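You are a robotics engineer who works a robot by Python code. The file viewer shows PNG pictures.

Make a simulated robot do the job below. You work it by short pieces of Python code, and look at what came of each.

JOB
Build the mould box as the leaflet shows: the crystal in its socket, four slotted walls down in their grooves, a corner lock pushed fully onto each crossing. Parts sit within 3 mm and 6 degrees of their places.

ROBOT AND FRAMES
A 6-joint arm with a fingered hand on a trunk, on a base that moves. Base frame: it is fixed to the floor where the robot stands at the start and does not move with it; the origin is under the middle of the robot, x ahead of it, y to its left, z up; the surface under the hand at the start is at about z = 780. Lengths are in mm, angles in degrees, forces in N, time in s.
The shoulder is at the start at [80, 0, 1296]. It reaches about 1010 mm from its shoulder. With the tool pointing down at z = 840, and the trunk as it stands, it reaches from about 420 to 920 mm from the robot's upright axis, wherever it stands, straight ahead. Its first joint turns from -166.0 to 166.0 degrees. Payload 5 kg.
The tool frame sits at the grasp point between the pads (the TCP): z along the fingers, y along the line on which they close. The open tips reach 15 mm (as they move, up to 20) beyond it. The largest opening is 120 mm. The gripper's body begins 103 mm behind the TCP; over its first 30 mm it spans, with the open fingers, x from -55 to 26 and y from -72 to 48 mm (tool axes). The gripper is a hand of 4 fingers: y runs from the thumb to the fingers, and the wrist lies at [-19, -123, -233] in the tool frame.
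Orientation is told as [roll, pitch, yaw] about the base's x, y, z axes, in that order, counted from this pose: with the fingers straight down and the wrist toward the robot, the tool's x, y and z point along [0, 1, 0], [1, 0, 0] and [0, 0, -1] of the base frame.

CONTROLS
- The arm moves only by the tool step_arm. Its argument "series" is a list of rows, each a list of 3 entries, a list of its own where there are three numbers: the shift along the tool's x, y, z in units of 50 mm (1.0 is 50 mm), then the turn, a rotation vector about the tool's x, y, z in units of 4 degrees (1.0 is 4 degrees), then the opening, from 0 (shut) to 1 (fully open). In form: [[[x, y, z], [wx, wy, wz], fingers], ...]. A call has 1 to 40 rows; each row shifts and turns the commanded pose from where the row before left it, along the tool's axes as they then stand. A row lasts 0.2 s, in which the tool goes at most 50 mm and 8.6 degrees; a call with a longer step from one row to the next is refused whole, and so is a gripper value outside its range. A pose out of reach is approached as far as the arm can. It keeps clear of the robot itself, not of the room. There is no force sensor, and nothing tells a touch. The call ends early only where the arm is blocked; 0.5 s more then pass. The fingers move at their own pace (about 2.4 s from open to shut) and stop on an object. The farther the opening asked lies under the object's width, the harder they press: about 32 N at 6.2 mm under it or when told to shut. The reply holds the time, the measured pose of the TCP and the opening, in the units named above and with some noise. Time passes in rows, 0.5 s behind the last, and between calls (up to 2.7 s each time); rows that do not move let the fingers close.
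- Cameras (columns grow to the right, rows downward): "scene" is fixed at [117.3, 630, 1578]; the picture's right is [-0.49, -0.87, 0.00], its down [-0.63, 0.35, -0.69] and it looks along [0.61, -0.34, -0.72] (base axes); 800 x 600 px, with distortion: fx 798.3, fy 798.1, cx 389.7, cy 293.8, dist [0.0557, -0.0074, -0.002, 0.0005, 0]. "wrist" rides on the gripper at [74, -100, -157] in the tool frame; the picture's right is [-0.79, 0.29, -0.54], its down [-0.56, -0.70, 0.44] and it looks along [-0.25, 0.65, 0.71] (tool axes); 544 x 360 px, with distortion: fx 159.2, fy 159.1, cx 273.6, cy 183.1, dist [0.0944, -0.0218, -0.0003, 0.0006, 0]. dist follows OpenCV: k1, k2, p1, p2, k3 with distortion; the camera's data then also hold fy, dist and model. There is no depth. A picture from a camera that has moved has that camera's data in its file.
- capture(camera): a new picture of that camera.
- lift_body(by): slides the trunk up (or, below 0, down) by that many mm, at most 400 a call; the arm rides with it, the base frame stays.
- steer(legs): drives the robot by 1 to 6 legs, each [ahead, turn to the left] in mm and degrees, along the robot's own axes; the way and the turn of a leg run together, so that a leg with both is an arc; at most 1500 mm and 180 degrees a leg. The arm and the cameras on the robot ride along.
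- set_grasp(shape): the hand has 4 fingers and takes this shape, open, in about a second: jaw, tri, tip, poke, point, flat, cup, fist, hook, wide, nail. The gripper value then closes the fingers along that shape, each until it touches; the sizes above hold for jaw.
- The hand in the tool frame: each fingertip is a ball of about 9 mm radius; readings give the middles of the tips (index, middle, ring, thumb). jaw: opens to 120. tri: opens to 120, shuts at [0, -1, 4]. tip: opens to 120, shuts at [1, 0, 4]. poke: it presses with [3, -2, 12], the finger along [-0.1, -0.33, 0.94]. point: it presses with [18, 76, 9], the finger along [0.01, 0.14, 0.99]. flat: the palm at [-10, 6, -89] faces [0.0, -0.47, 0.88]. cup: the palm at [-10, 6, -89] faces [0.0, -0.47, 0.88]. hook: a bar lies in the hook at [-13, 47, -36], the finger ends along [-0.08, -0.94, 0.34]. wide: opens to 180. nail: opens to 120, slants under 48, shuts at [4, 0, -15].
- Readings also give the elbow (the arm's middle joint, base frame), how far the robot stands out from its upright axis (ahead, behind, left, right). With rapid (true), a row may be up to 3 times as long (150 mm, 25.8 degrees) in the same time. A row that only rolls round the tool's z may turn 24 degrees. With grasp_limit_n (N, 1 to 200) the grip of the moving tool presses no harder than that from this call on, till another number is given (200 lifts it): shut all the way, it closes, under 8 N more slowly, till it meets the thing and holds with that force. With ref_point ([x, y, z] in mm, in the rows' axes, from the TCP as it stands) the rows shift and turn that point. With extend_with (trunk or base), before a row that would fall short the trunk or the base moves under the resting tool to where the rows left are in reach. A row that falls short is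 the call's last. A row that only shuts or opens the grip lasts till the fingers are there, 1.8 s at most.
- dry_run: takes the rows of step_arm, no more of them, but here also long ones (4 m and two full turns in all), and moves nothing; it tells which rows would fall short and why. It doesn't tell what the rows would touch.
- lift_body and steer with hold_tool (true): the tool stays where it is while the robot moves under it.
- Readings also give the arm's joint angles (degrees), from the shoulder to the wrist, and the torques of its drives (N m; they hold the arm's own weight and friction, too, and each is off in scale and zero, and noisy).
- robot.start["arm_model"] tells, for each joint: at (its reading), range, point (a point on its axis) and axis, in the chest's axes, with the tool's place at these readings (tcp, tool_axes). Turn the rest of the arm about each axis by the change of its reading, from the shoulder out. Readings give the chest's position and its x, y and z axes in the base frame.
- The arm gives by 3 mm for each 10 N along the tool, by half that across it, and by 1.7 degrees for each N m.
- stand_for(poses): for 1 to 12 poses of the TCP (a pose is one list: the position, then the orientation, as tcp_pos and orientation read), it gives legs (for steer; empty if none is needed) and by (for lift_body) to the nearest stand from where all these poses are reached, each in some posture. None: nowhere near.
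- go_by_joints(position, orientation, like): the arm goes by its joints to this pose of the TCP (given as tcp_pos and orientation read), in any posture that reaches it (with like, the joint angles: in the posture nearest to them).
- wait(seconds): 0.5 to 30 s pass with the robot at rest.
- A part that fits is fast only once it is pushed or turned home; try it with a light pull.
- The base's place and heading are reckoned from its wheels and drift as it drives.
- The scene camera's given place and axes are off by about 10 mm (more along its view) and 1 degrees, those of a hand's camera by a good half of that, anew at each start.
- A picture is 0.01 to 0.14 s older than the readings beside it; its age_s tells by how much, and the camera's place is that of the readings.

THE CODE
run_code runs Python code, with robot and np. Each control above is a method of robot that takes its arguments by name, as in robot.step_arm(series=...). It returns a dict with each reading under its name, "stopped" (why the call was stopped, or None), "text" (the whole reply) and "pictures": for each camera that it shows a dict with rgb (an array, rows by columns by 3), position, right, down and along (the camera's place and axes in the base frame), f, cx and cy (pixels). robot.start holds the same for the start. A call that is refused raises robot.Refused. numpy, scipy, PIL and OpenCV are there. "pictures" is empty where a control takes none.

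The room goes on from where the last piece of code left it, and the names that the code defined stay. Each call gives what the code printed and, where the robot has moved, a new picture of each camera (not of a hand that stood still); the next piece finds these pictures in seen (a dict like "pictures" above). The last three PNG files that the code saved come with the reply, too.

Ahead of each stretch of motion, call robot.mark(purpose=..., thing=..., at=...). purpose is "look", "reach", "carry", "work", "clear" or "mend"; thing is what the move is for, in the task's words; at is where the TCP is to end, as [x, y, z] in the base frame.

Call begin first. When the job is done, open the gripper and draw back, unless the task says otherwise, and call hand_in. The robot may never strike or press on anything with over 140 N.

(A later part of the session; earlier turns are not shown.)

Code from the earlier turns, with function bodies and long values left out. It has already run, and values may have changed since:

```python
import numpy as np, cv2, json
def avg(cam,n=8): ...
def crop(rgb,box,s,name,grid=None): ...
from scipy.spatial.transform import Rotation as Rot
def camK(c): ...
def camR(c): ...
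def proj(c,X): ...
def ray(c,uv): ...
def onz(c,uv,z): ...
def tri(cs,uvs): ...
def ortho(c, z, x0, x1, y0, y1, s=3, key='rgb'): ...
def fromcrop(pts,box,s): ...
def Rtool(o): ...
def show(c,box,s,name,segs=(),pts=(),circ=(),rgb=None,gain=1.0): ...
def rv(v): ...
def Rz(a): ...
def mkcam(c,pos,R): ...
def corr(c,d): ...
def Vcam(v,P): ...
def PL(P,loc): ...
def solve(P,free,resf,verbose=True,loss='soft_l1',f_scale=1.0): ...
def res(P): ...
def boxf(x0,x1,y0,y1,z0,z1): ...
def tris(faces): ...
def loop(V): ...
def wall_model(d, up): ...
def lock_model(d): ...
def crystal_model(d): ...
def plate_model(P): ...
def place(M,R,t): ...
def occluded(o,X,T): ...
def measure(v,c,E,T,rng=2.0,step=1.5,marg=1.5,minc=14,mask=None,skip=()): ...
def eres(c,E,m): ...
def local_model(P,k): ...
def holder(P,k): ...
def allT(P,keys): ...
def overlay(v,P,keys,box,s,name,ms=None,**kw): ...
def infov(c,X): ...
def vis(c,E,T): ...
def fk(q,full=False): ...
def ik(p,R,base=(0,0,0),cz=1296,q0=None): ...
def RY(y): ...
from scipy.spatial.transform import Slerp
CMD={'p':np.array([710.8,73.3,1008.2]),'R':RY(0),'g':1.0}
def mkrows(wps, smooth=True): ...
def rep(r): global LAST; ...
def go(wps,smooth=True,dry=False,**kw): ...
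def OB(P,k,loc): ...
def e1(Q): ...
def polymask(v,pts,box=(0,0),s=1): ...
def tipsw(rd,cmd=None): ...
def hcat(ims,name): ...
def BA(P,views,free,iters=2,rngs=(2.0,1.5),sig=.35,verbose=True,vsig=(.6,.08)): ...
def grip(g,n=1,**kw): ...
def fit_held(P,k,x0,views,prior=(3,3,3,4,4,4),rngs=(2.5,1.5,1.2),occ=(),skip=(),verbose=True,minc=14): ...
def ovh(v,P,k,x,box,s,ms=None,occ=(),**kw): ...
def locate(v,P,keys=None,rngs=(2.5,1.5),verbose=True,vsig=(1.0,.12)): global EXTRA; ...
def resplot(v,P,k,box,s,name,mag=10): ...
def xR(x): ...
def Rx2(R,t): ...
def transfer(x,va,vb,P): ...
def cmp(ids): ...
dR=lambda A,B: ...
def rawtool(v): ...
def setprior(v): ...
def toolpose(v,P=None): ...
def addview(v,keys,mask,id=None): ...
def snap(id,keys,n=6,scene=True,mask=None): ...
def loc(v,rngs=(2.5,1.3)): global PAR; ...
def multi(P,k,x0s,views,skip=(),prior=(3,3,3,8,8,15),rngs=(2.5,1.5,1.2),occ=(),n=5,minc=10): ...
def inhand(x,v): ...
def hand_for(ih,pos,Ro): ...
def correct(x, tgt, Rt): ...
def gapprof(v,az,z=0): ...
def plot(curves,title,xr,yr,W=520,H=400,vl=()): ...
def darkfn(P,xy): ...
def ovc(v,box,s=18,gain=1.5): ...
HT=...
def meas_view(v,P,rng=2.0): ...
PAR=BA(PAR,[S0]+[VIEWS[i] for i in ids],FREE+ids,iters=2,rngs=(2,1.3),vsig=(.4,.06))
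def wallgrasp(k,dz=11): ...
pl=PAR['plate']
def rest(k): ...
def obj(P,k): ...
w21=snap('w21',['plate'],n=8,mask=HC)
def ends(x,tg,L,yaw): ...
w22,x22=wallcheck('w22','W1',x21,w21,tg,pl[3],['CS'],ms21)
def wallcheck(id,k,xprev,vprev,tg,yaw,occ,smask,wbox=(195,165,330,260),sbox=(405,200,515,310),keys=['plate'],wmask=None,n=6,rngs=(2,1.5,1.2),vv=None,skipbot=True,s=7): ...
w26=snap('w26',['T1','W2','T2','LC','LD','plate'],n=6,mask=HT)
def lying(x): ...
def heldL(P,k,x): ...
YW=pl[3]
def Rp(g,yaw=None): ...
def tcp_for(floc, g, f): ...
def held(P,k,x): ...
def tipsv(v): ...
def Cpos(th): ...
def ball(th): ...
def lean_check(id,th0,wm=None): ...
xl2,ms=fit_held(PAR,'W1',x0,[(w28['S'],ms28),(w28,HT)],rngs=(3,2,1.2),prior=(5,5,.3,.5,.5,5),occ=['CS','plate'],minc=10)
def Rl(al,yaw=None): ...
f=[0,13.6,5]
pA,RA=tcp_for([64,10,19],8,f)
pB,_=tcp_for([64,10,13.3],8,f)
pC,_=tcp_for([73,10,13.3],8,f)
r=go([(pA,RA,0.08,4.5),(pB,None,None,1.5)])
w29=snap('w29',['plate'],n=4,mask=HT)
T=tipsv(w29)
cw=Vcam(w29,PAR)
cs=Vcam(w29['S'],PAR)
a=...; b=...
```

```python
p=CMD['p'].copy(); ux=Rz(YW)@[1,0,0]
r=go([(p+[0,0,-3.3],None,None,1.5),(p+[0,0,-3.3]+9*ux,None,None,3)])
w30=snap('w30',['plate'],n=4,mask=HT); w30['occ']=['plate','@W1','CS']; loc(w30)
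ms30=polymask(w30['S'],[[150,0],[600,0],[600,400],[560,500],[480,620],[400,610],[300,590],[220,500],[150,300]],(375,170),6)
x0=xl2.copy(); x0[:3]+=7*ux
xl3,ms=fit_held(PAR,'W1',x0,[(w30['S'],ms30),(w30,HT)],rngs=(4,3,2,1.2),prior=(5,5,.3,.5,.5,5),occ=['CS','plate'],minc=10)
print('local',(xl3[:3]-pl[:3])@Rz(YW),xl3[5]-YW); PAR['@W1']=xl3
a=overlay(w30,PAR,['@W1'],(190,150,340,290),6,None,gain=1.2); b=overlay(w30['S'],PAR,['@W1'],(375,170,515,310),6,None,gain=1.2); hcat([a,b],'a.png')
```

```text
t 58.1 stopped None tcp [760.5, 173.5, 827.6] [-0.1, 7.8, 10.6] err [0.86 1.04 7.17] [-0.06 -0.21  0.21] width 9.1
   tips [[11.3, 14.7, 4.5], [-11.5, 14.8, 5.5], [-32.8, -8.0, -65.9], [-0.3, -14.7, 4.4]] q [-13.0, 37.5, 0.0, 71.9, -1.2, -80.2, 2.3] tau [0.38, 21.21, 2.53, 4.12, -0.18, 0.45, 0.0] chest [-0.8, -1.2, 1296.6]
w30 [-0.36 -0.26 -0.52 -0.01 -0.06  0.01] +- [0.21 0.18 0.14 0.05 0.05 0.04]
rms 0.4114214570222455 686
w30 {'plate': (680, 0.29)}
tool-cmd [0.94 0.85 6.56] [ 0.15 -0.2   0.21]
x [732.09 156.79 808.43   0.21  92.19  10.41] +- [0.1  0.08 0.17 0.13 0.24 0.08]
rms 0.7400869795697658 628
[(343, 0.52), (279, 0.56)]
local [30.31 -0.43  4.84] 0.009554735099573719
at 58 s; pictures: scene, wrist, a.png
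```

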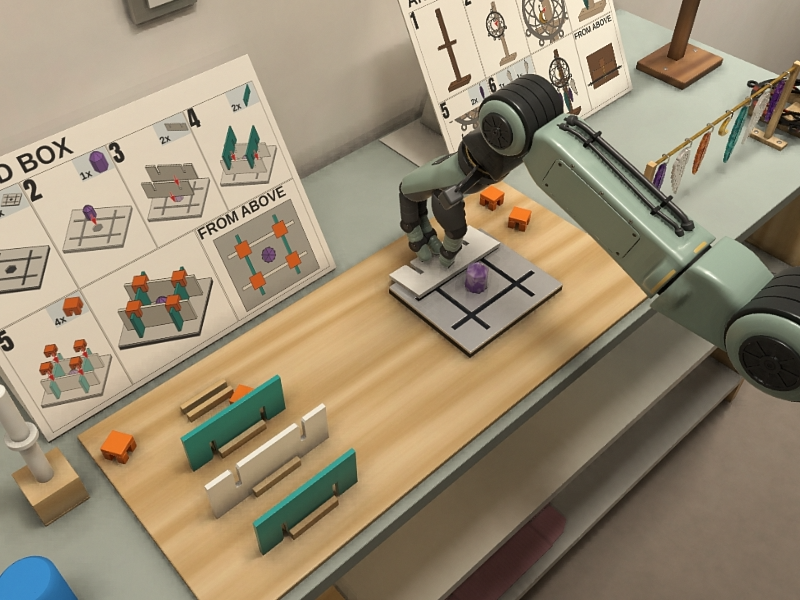

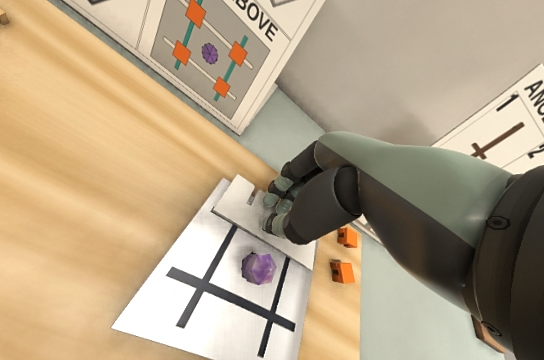

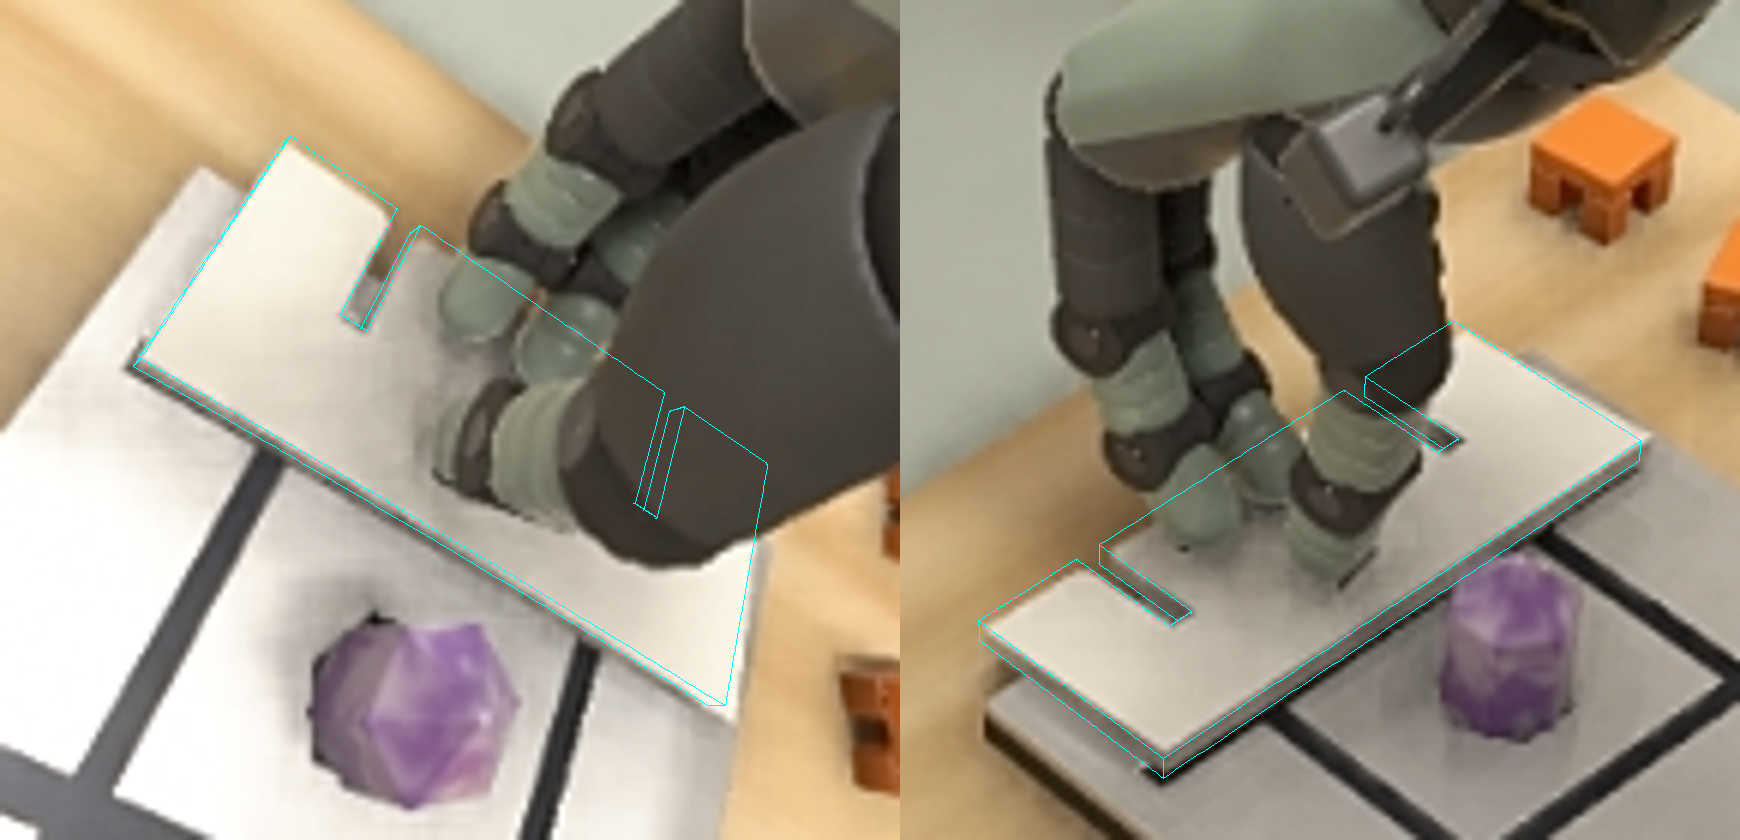

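```python
xl3b=multi(PAR,'W1',[xl3+d for d in([0,0,0,0,0,0],[0,0,2,0,3,0],[1,0,3,0,5,0])],[(w30['S'],ms30),(w30,HT)],rngs=(3,2,1.2),prior=(5,5,5,2,6,5),occ=['CS'],n=3)
print('local',(xl3b[:3]-pl[:3])@Rz(YW),xl3b[3:]-[0,90,YW]); PAR['@W1']=xl3b
T=tipsv(w30); print('tips',((T-pl[:3])@Rz(YW))[[0,1,3]].ravel())
a=overlay(w30,PAR,['@W1'],(190,150,340,290),6,None,gain=1.2); b=overlay(w30['S'],PAR,['@W1'],(375,170,515,310),6,None,gain=1.2); hcat([a,b],'a.png')
```

```text
(541.3, array([729.5 , 157.06, 812.39,  -0.15,  96.71,   9.59]))
(540.4, array([729.5 , 157.06, 812.39,  -0.15,  96.71,   9.59]))
(538.8, array([729.53, 157.04, 812.36,  -0.14,  96.69,   9.61]))
local [27.81  0.3   8.8 ] [-0.15  6.71 -0.82]
tips [75.23 22.03 16.98 75.27 -0.77 15.94 46.15 10.31 21.04]
at 58 s; pictures: a.png
```

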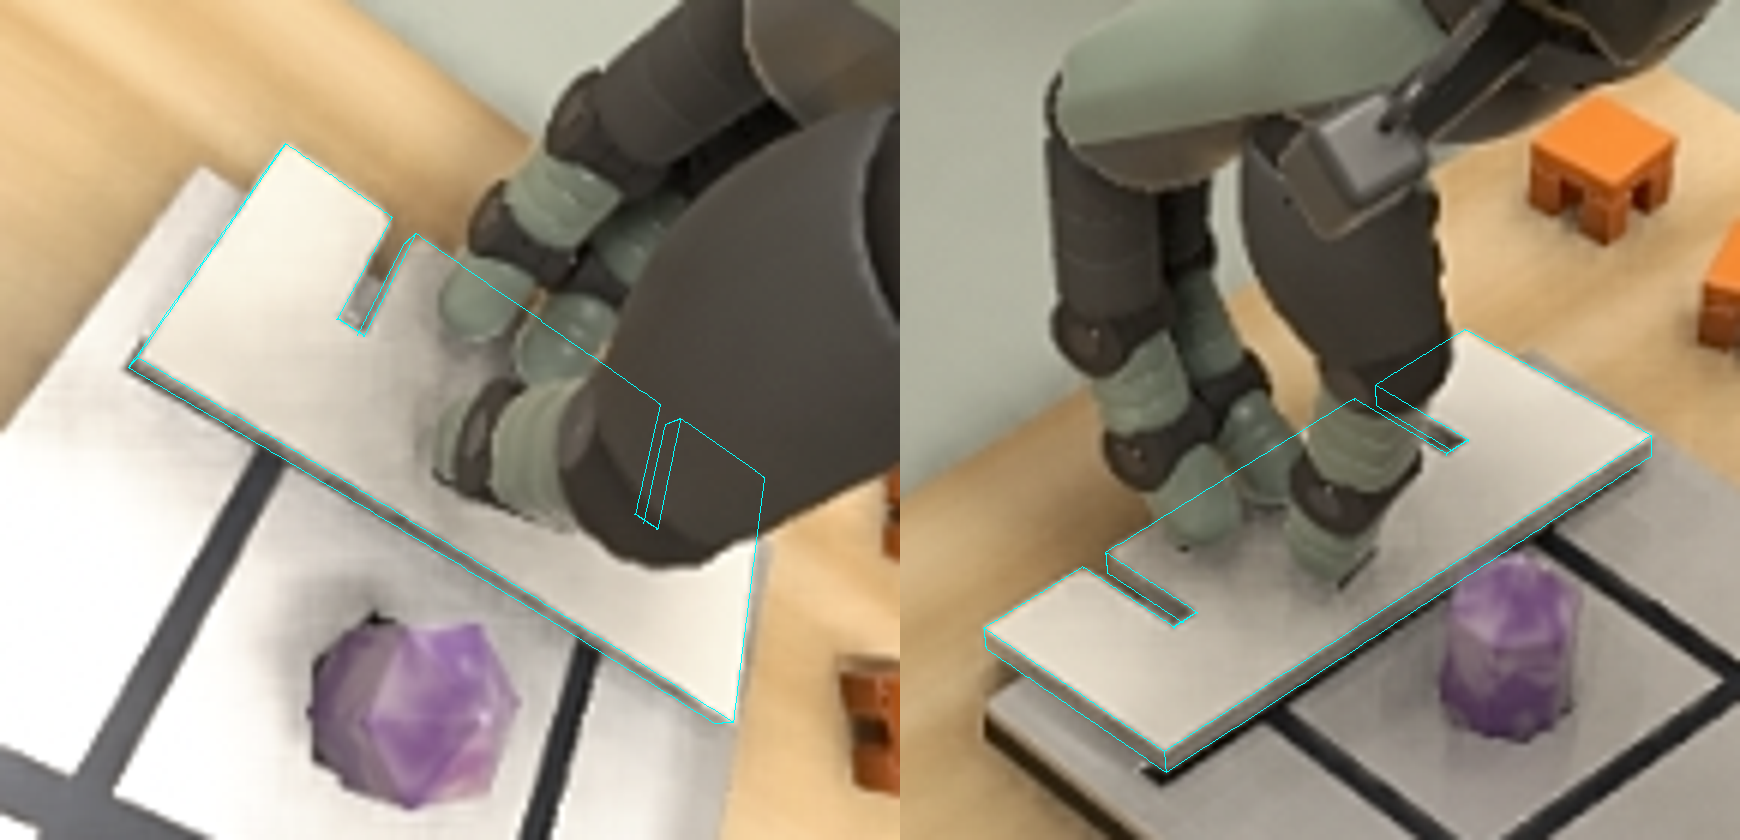

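```python
print(CMD)
print(LAST['text'])
from PIL import Image
a=robot.capture(camera='scene'); b=robot.capture(camera='wrist')
Image.fromarray(a['pictures']['scene']['rgb']).resize((1600,1200),Image.LANCZOS).save('s.png')
Image.fromarray(b['pictures']['wrist']['rgb']).resize((1632,1080),Image.LANCZOS).save('w.png')
```

```text
{'p': array([759.64, 172.46, 820.43]), 'R': array([[-0.18,  0.97, -0.14],
       [ 0.98,  0.18, -0.03],
       [ 0.  , -0.14, -0.99]]), 'g': 0.08}
t: 58.1
tcp_pos: [760.5, 173.5, 827.6]
orientation: [-0.1, 7.8, 10.6]
gripper_width: 9.1
shape: tri
fingertips: [[11.3, 14.7, 4.5], [-11.5, 14.8, 5.5], [-32.8, -8.0, -65.9], [-0.3, -14.7, 4.4]]
joint angles: [-13.0, 37.5, 0.0, 71.9, -1.2, -80.2, 2.3]
joint torques: [0.38, 21.21, 2.53, 4.12, -0.18, 0.45, 0.0]
elbow: [353.3, 63.0, 994.7]
joints allow a turn about the tool's z of: [70.0, -60.0]
trunk travel left (down, up): [-575.0, 265.0]
robot x, y, heading: [-1.9, -0.2, 0.2]
stands out: [831.0, 296.0, 338.0, 338.0]
chest position: [-0.8, -1.2, 1296.6]
chest axes: [[1.0, 0.0, 0.0012], [0.0, 1.0, 0.0003], [-0.0012, -0.0003, 1.0]]
at 58 s; pictures: s.png, w.png
```

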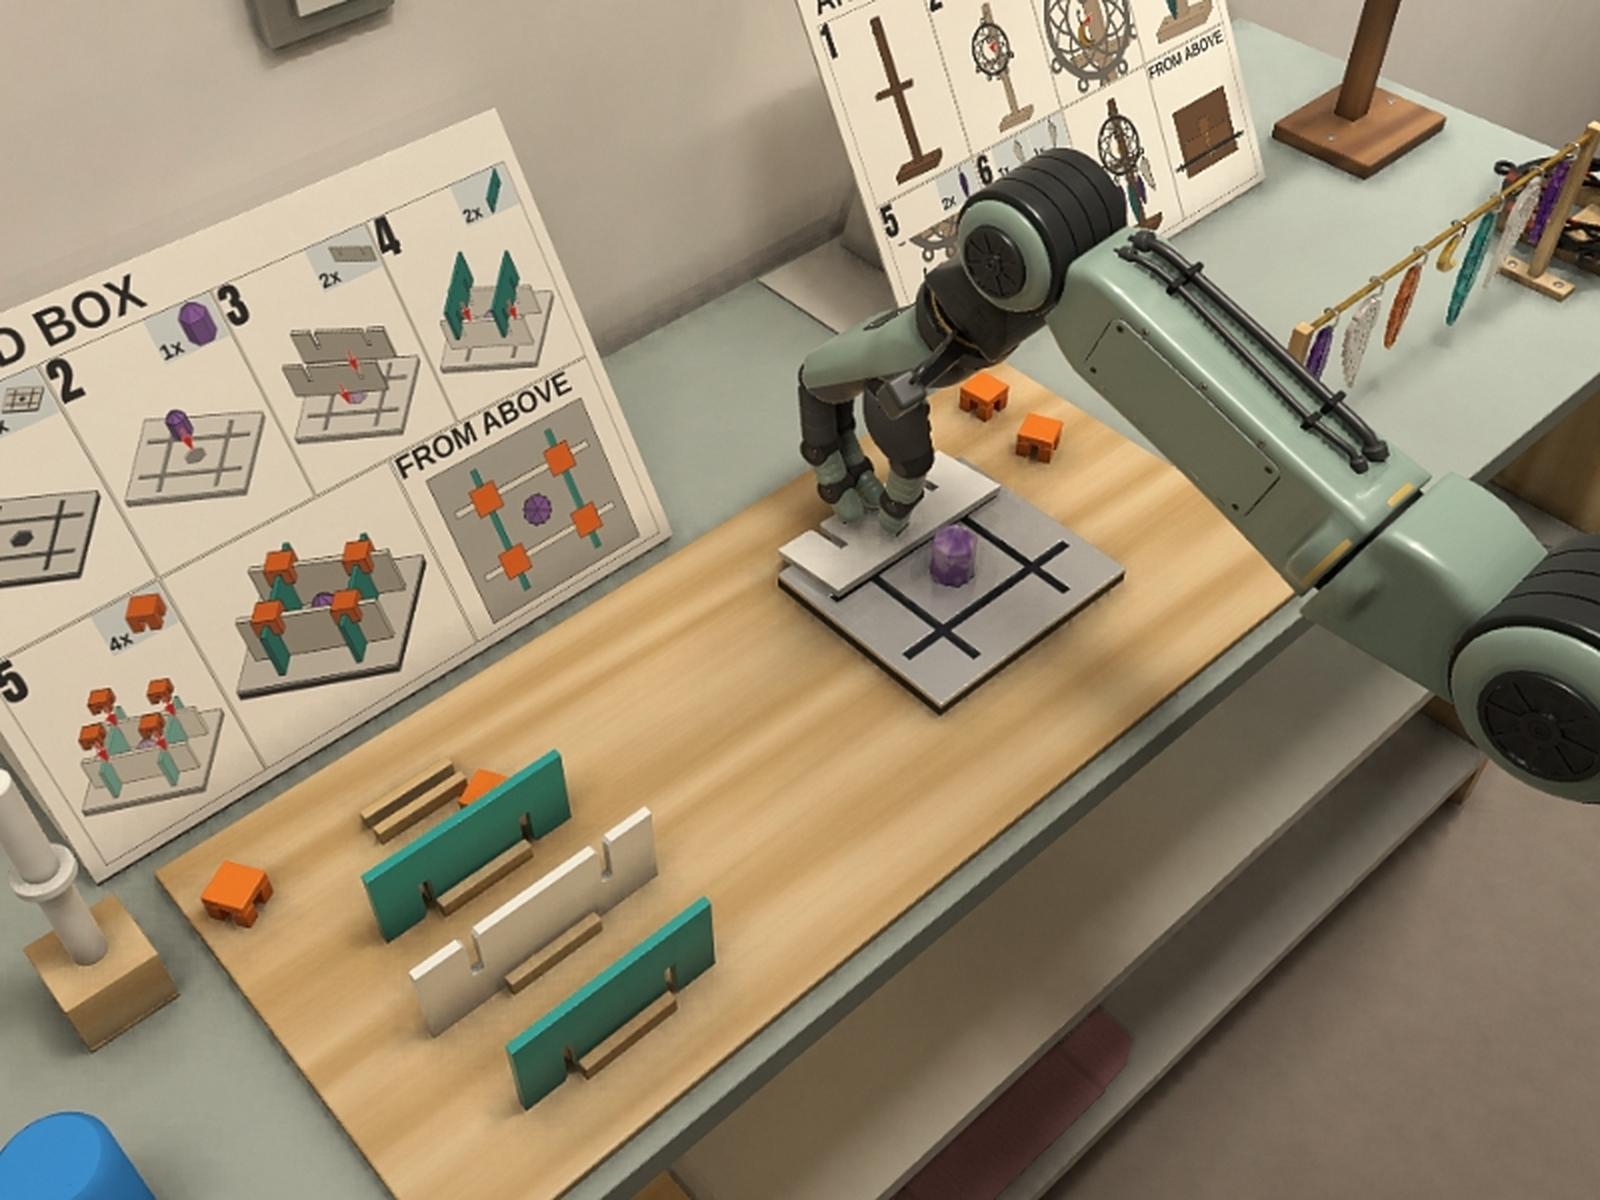

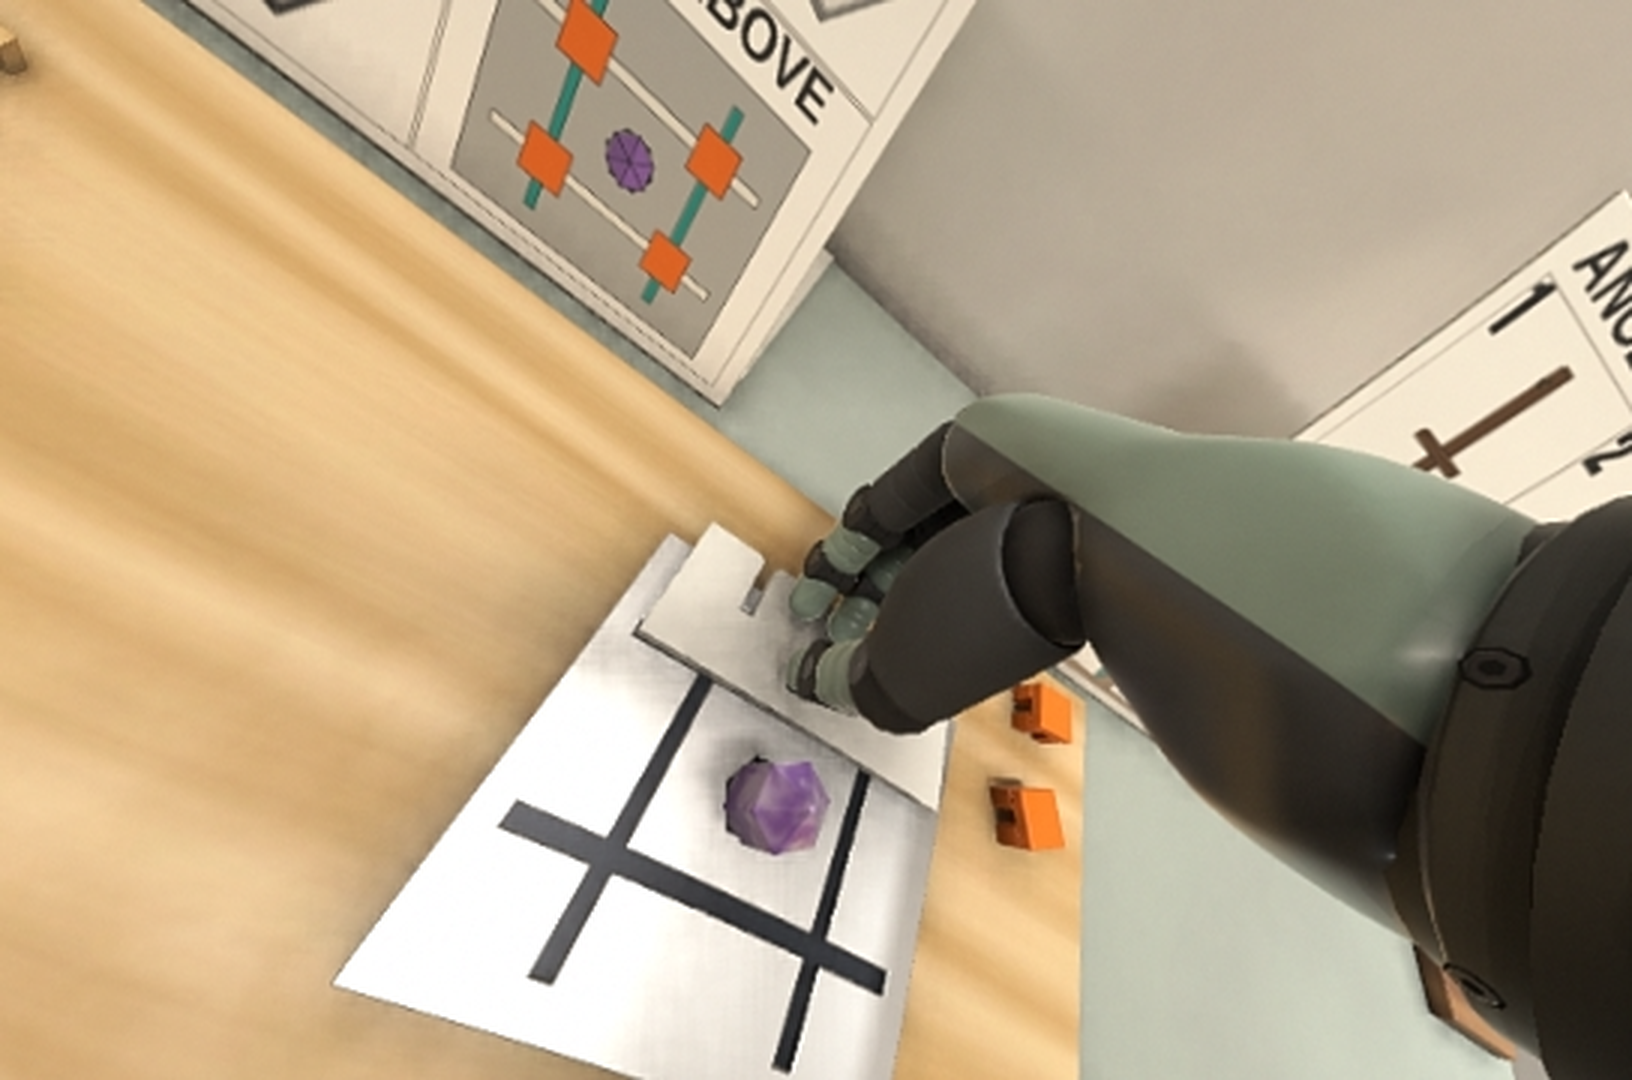

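```python
q0=np.array(LAST['joint angles'])
for nm,loc_,al in [('hover',(15,0,75),-25),('push',(20,0,12),-25),('push2',(35,0,12),-25),('pinch',(92,0,0),-25),('pinch',(92,0,0),-20),('pinch',(92,0,0),-15),('pinch',(92,0,0),-10),('mid',(70,0,35),-45),('up',(45,0,45),-55),('up',(45,0,45),-65),('up',(45,0,45),-75)]:
    q,e=ik(PL(PAR,[loc_])[0],Rl(al),q0=q0); print(nm,loc_,al,q.round(1),round(e,2))
p0=CMD['p'].copy()
Rm_=Slerp([0,1],Rot.from_matrix([CMD['R'],Rl(-25)]))
wps=[(p0+[0,0,12],CMD['R'],.08,3),(p0+[-4,-1,40],Rm_(.15).as_matrix(),.2,3),(PL(PAR,[(22,0,72)])[0],Rl(-25),.9,13)]
go(wps,dry=True);
```

```text
hover (15, 0, 75) -25 [ -1.9  33.9   0.   82.8  40.5 -96.1 -94.9] 0.0
push (20, 0, 12) -25 [  -1.9   32.1    0.    75.1   40.2  -88.8 -101.1] 0.0
push2 (35, 0, 12) -25 [  -2.2   34.4    0.    71.    40.1  -87.3 -102. ] 0.0
pinch (92, 0, 0) -25 [  -2.9   44.8    0.    49.7   40.8  -78.6 -108.6] 0.0
pinch (92, 0, 0) -20 [  -3.1   49.6    0.    41.4   40.   -79.6 -107.5] 0.0
pinch (92, 0, 0) -15 [  -3.3   56.3    0.    28.5   39.5  -78.5 -108.1] 0.0
pinch (92, 0, 0) -10 [  -3.6   64.5    0.    11.9   39.3  -74.7 -110.2] 7.76
mid (70, 0, 35) -45 [  -1.6   28.5    0.    78.1   45.3  -73.4 -114.5] 0.0
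up (45, 0, 45) -55 [  -0.7   20.3    0.    88.1   49.2  -68.2 -121.1] 0.0
up (45, 0, 45) -65 [  -0.3   16.2    0.    88.5   56.3  -59.9 -133.1] 0.0
up (45, 0, 45) -75 [   0.1   13.2    0.    86.5   66.9  -52.8 -148.7] 0.0
20 every row is in reach
fingertips at the last pose, as now bent (base frame): [[713.0, 169.0, 866.0], [733.0, 172.0, 876.0], [728.0, 149.0, 949.0], [728.0, 141.0, 872.0]]
at 58 s; pictures: scene, wrist
```

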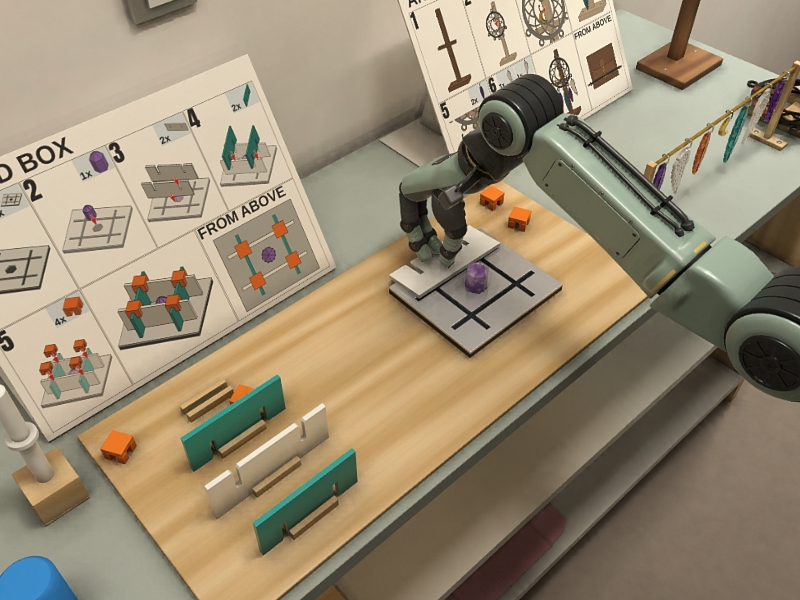

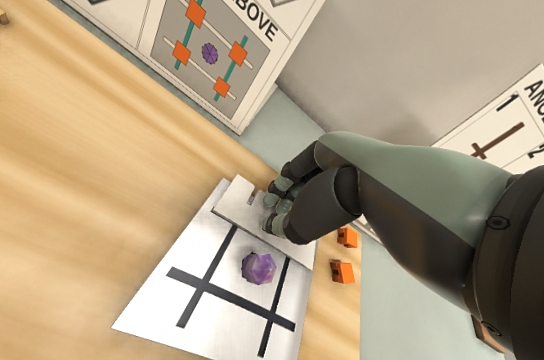

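```python
hov=PL(PAR,[(22,0,72)])[0]
robot.mark(purpose='mend',thing='fallen white slotted wall',at=[round(float(a),1) for a in hov])
wps=[(p0+[0,0,14],CMD['R'],.08,3),(p0+[-4,-1,42],Rm_(.15).as_matrix(),.2,3),(hov,Rl(-25),.9,13)]
go(wps)
r=robot.set_grasp(shape='wide'); CMD['g']=1.0; rep(r); print(r['text'])
v40=snap('v40',['plate'],mask=HT)
show(v40,(0,0,544,360),3,'w.png'); show(v40['S'],(330,130,600,370),5,'s.png');
```

```text
t 62.6 stopped None tcp [724.5, 156.5, 875.1] [-25.1, 0.1, 100.6] err [ 0.66  0.78 -0.49] [-0.08 -0.12  0.2 ] width 95.3
   tips [[12.8, 55.7, 4.5], [-11.3, 55.4, 5.2], [-32.8, -8.0, -65.9], [-0.1, -57.4, 4.4]] q [-2.0, 34.8, 0.0, 80.7, 40.4, -95.1, -95.8] tau [0.06, 26.01, 1.69, 6.86, 1.02, 0.58, 0.09] chest [-0.2, 0.2, 1295.2]
t 63.6 stopped None tcp [724.6, 156.7, 875.1] [-25.0, 0.0, 100.4] err [ 0.76  0.98 -0.49] [-0.  0. -0.] width 172.0
   tips [[7.6, 98.2, -17.9], [-13.8, 96.4, -17.6], [-35.2, 88.9, -16.7], [-1.4, -100.3, -18.2]] q [-2.0, 34.8, 0.0, 80.6, 40.3, -95.1, -95.7] tau [0.45, 25.14, 2.36, 6.93, 1.16, 0.67, 0.06] chest [-0.1, 0.2, 1295.2]
t: 63.6
tcp_pos: [724.6, 156.7, 875.1]
orientation: [-25.0, 0.0, 100.4]
gripper_width: 172.0
shape: wide
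fingertips: [[7.6, 98.2, -17.9], [-13.8, 96.4, -17.6], [-35.2, 88.9, -16.7], [-1.4, -100.3, -18.2]]
joint angles: [-2.0, 34.8, 0.0, 80.6, 40.3, -95.1, -95.7]
joint torques: [0.45, 25.14, 2.36, 6.93, 1.16, 0.67, 0.06]
elbow: [345.7, 10.9, 984.5]
trunk travel left (down, up): [-575.0, 265.0]
robot x, y, heading: [-1.9, -0.2, 0.2]
stands out: [751.0, 296.0, 338.0, 338.0]
chest position: [-0.1, 0.2, 1295.2]
chest axes: [[1.0, 0.0, 0.0], [0.0, 1.0, -0.0001], [0.0, 0.0001, 1.0]]
at 64 s; pictures: scene, wrist, w.png, s.png
```

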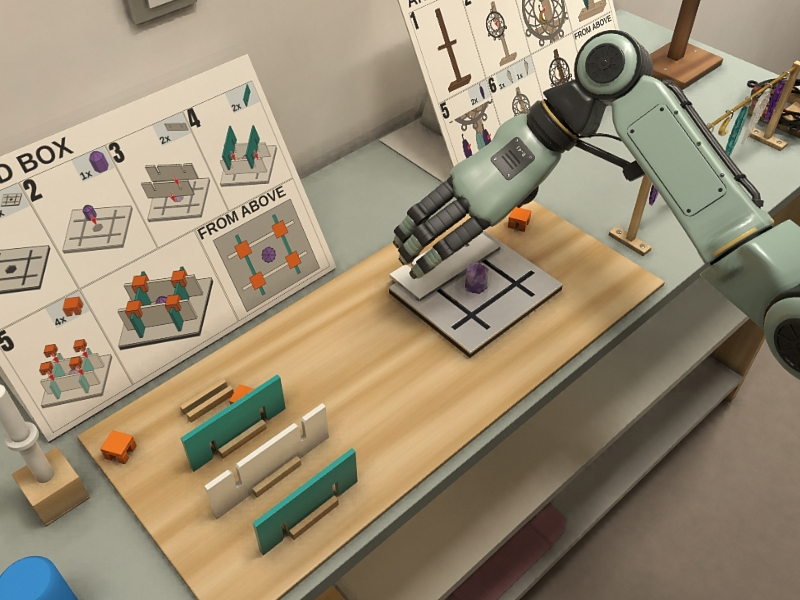

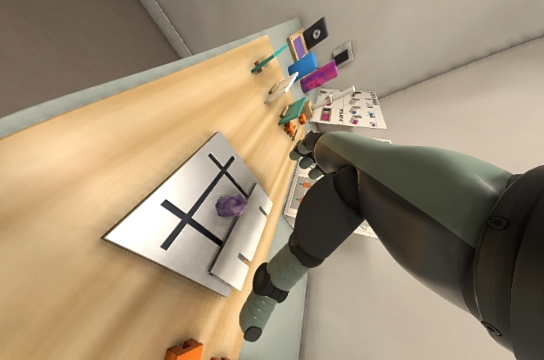

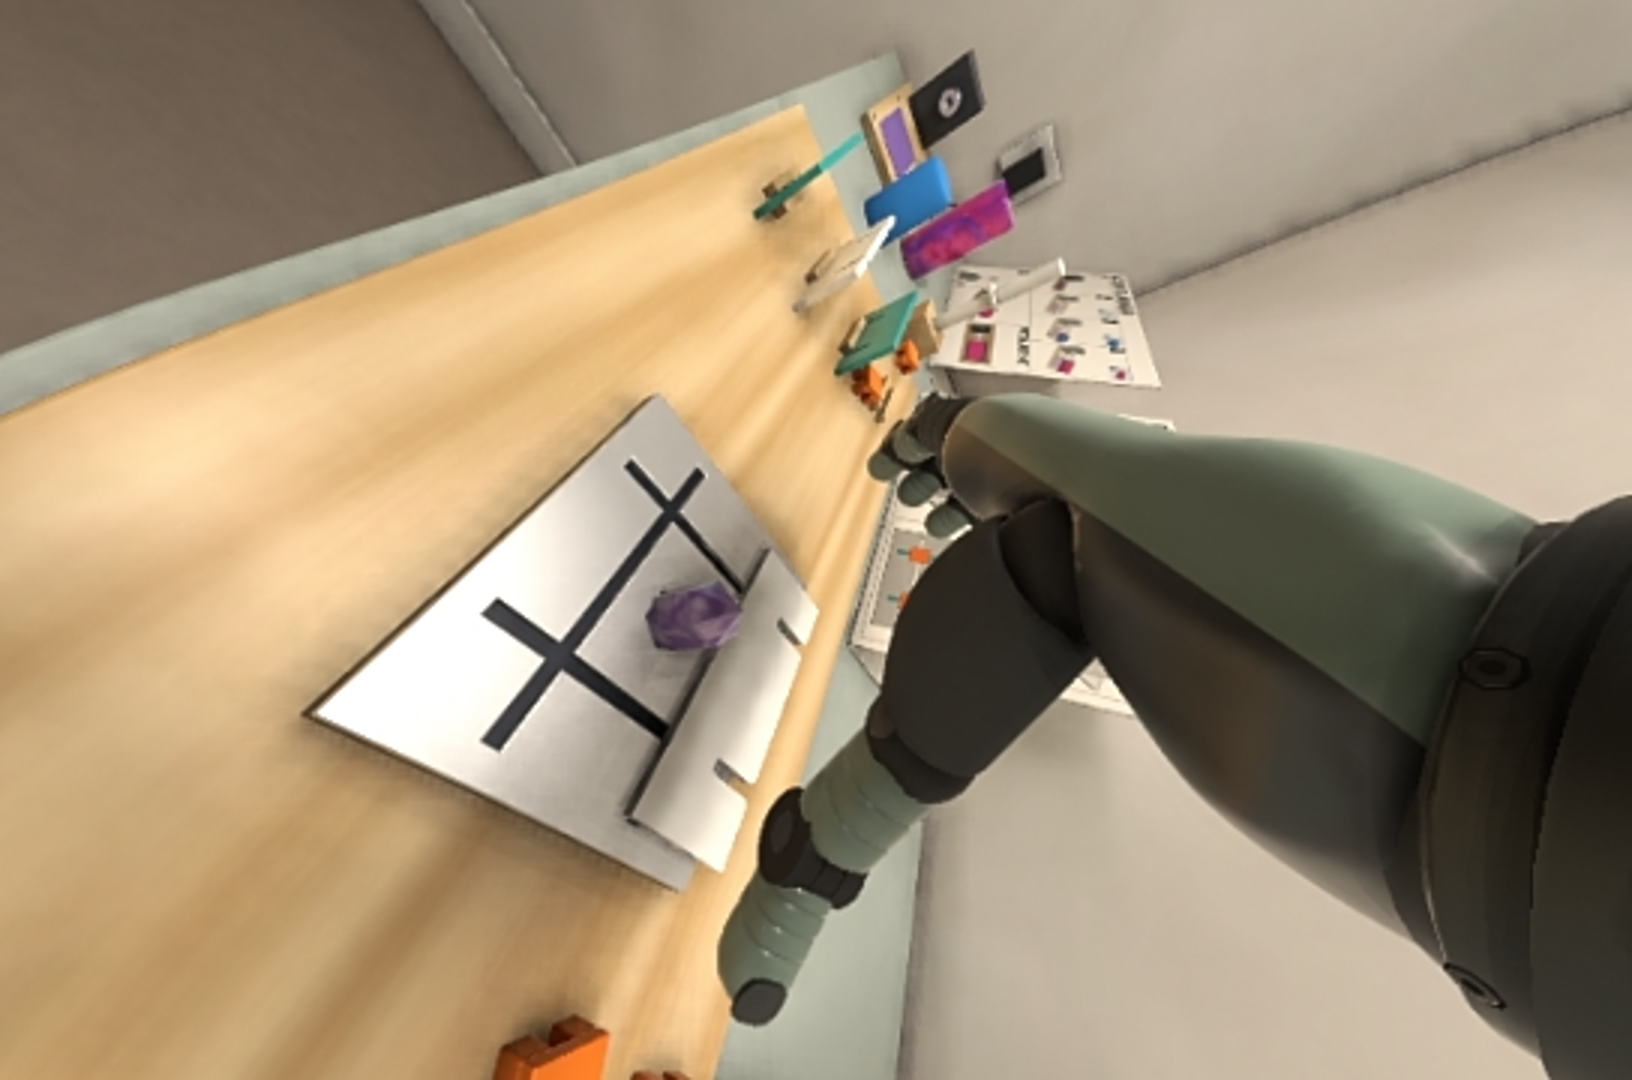

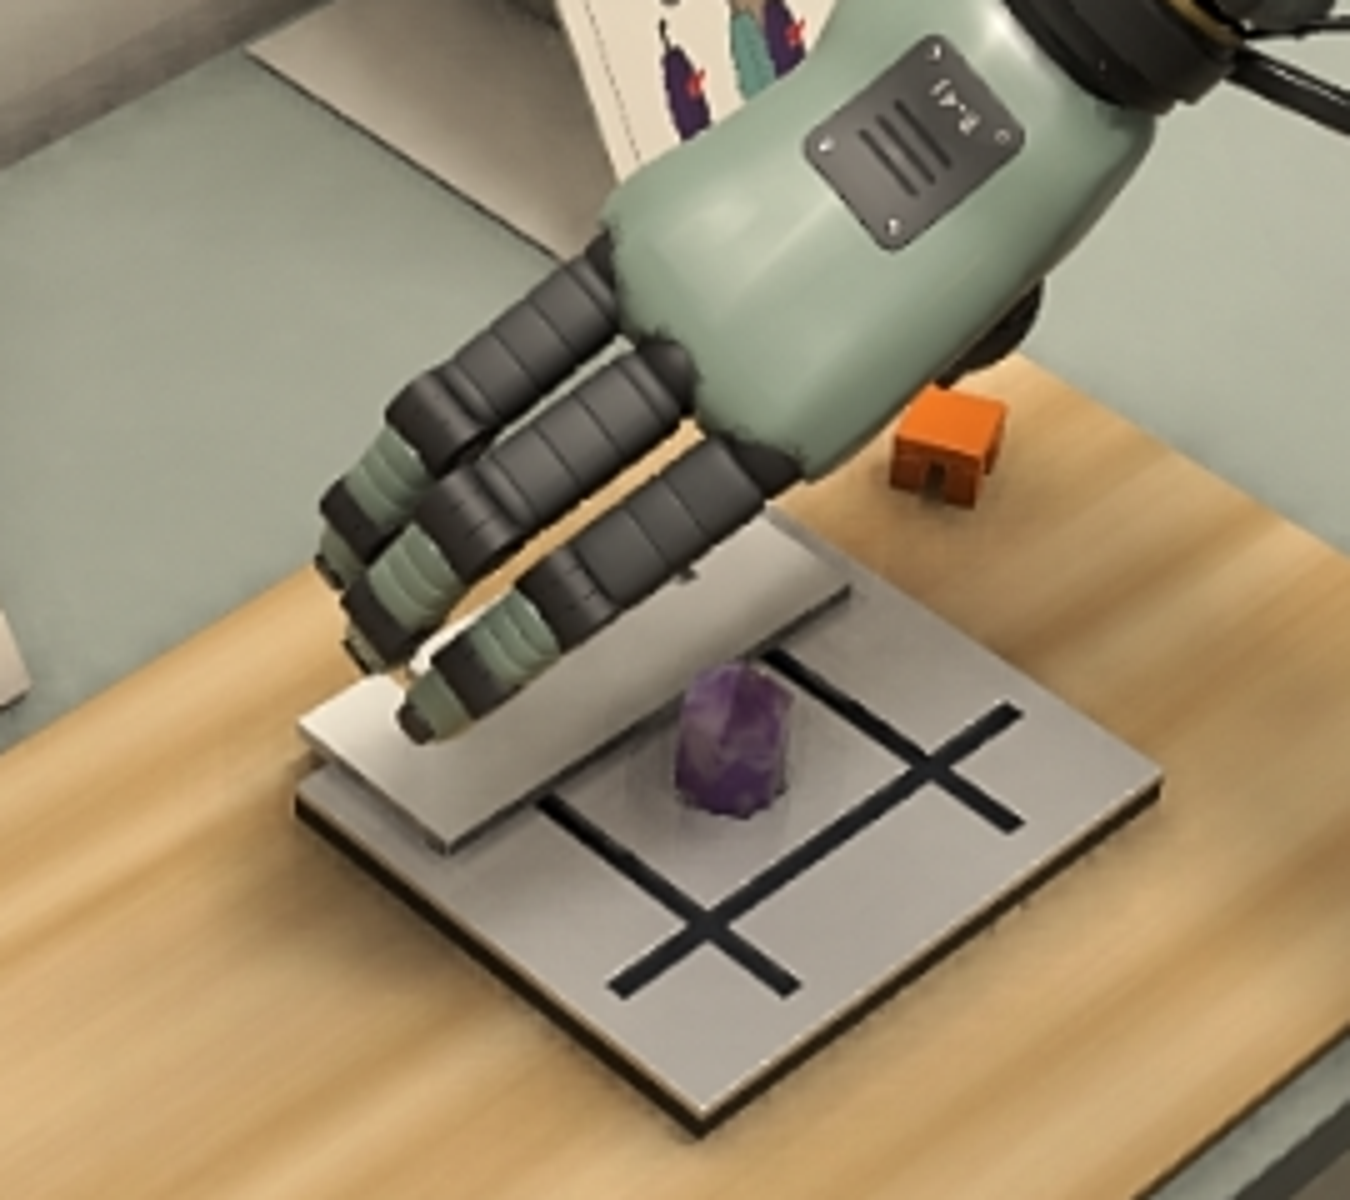

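```python
v=v40
HWD=polymask(v,[(0+1631,480),(1530,510),(1380,440),(1170,420),(1060,385),(930,385),(885,415),(858,460),(880,490),(915,540),(935,560),(885,620),(865,710),(800,780),(750,810),(745,875),(708,940),(720,1025),(770,1035),(810,980),(875,900),(935,815),(985,785),(1100,675),(1200,830),(1380,930),(1440,1020),(1540,1079),(1631,1079)],(0,0),3)
v['mask']=HWD
x0=np.r_[PL(PAR,[(27.5,0.3,3)])[0],0,90,9.6]; PAR['@W1']=x0
v['occ']=['plate','CS','@W1']; loc(v)
sm=polymask(v['S'],[(310,570),(320,490),(385,400),(590,240),(620,180),(800,60),(850,0),(1349,0),(1349,150),(1160,150),(1050,330),(810,490),(620,630),(470,740),(410,755),(390,700),(340,660)],(330,130),5)
x,ms=fit_held(PAR,'W1',x0,[(v,HWD),(v['S'],sm)],prior=(3,3,.3,.3,.3,3),occ=['CS'],minc=10)
PAR['@W1']=x; xl4=x
toloc=lambda X:(np.atleast_2d(X)-PAR['plate'][:3])@Rz(PAR['plate'][3])
print('local',toloc(x[:3]),x[3:])
hcat([ovh(v,PAR,'W1',x,(190,165,290,305),7,ms[0],occ=['CS']),ovh(v['S'],PAR,'W1',x,(380,215,520,320),7,ms[1],occ=['CS'])],'a.png')
p,R=toolpose(v); c=Vcam(v,PAR)
def ontool(uv,xt):
    D=ray(c,uv)@R; o=R.T@(c['position']-p); t=(xt-o[0])/D[:,0]; return o+D*t[:,None]
print('thumb axis',ontool(fromcrop([(925,755),(860,815),(812,855),(780,920),(760,975)],(0,0),3),-1.4))
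print('index axis',ontool(fromcrop([(935,420),(912,440),(885,465)],(0,0),3),7.6))
show(c,(225,225,345,350),10,'b.png',circ=[(t,9) for t in tipsv(v)],gain=1.5);
show(c,(280,120,345,190),14,'c.png',circ=[(t,9) for t in tipsv(v)],gain=1.5);
```

```text
v40 [ 0.05  0.32  0.24  0.06  0.02 -0.06] +- [0.24 0.21 0.14 0.05 0.05 0.05]
rms 0.33909951808698147 545
v40 {'plate': (539, 0.22)}
tool-cmd [ 1.14  0.7  -0.43] [ 0.12 -0.09 -0.06]
x [728.65 157.16 806.63   0.    89.82   9.41] +- [0.11 0.07 0.14 0.1  0.14 0.1 ]
rms 0.37962647802093114 669
[(401, 0.34), (262, 0.19)]
local [[26.99  0.55  3.04]] [ 0.   89.82  9.41]
thumb axis [[  -1.4   -59.61  -70.4 ]
 [  -1.4   -71.38  -49.56]
 [  -1.4   -79.8   -32.02]
 [  -1.4   -93.55  -24.67]
 [  -1.4  -103.88  -22.25]]
index axis [[  7.6   97.38 -55.71]
 [  7.6   97.93 -40.13]
 [  7.6   96.71 -20.07]]
at 64 s; pictures: a.png, b.png, c.png
```

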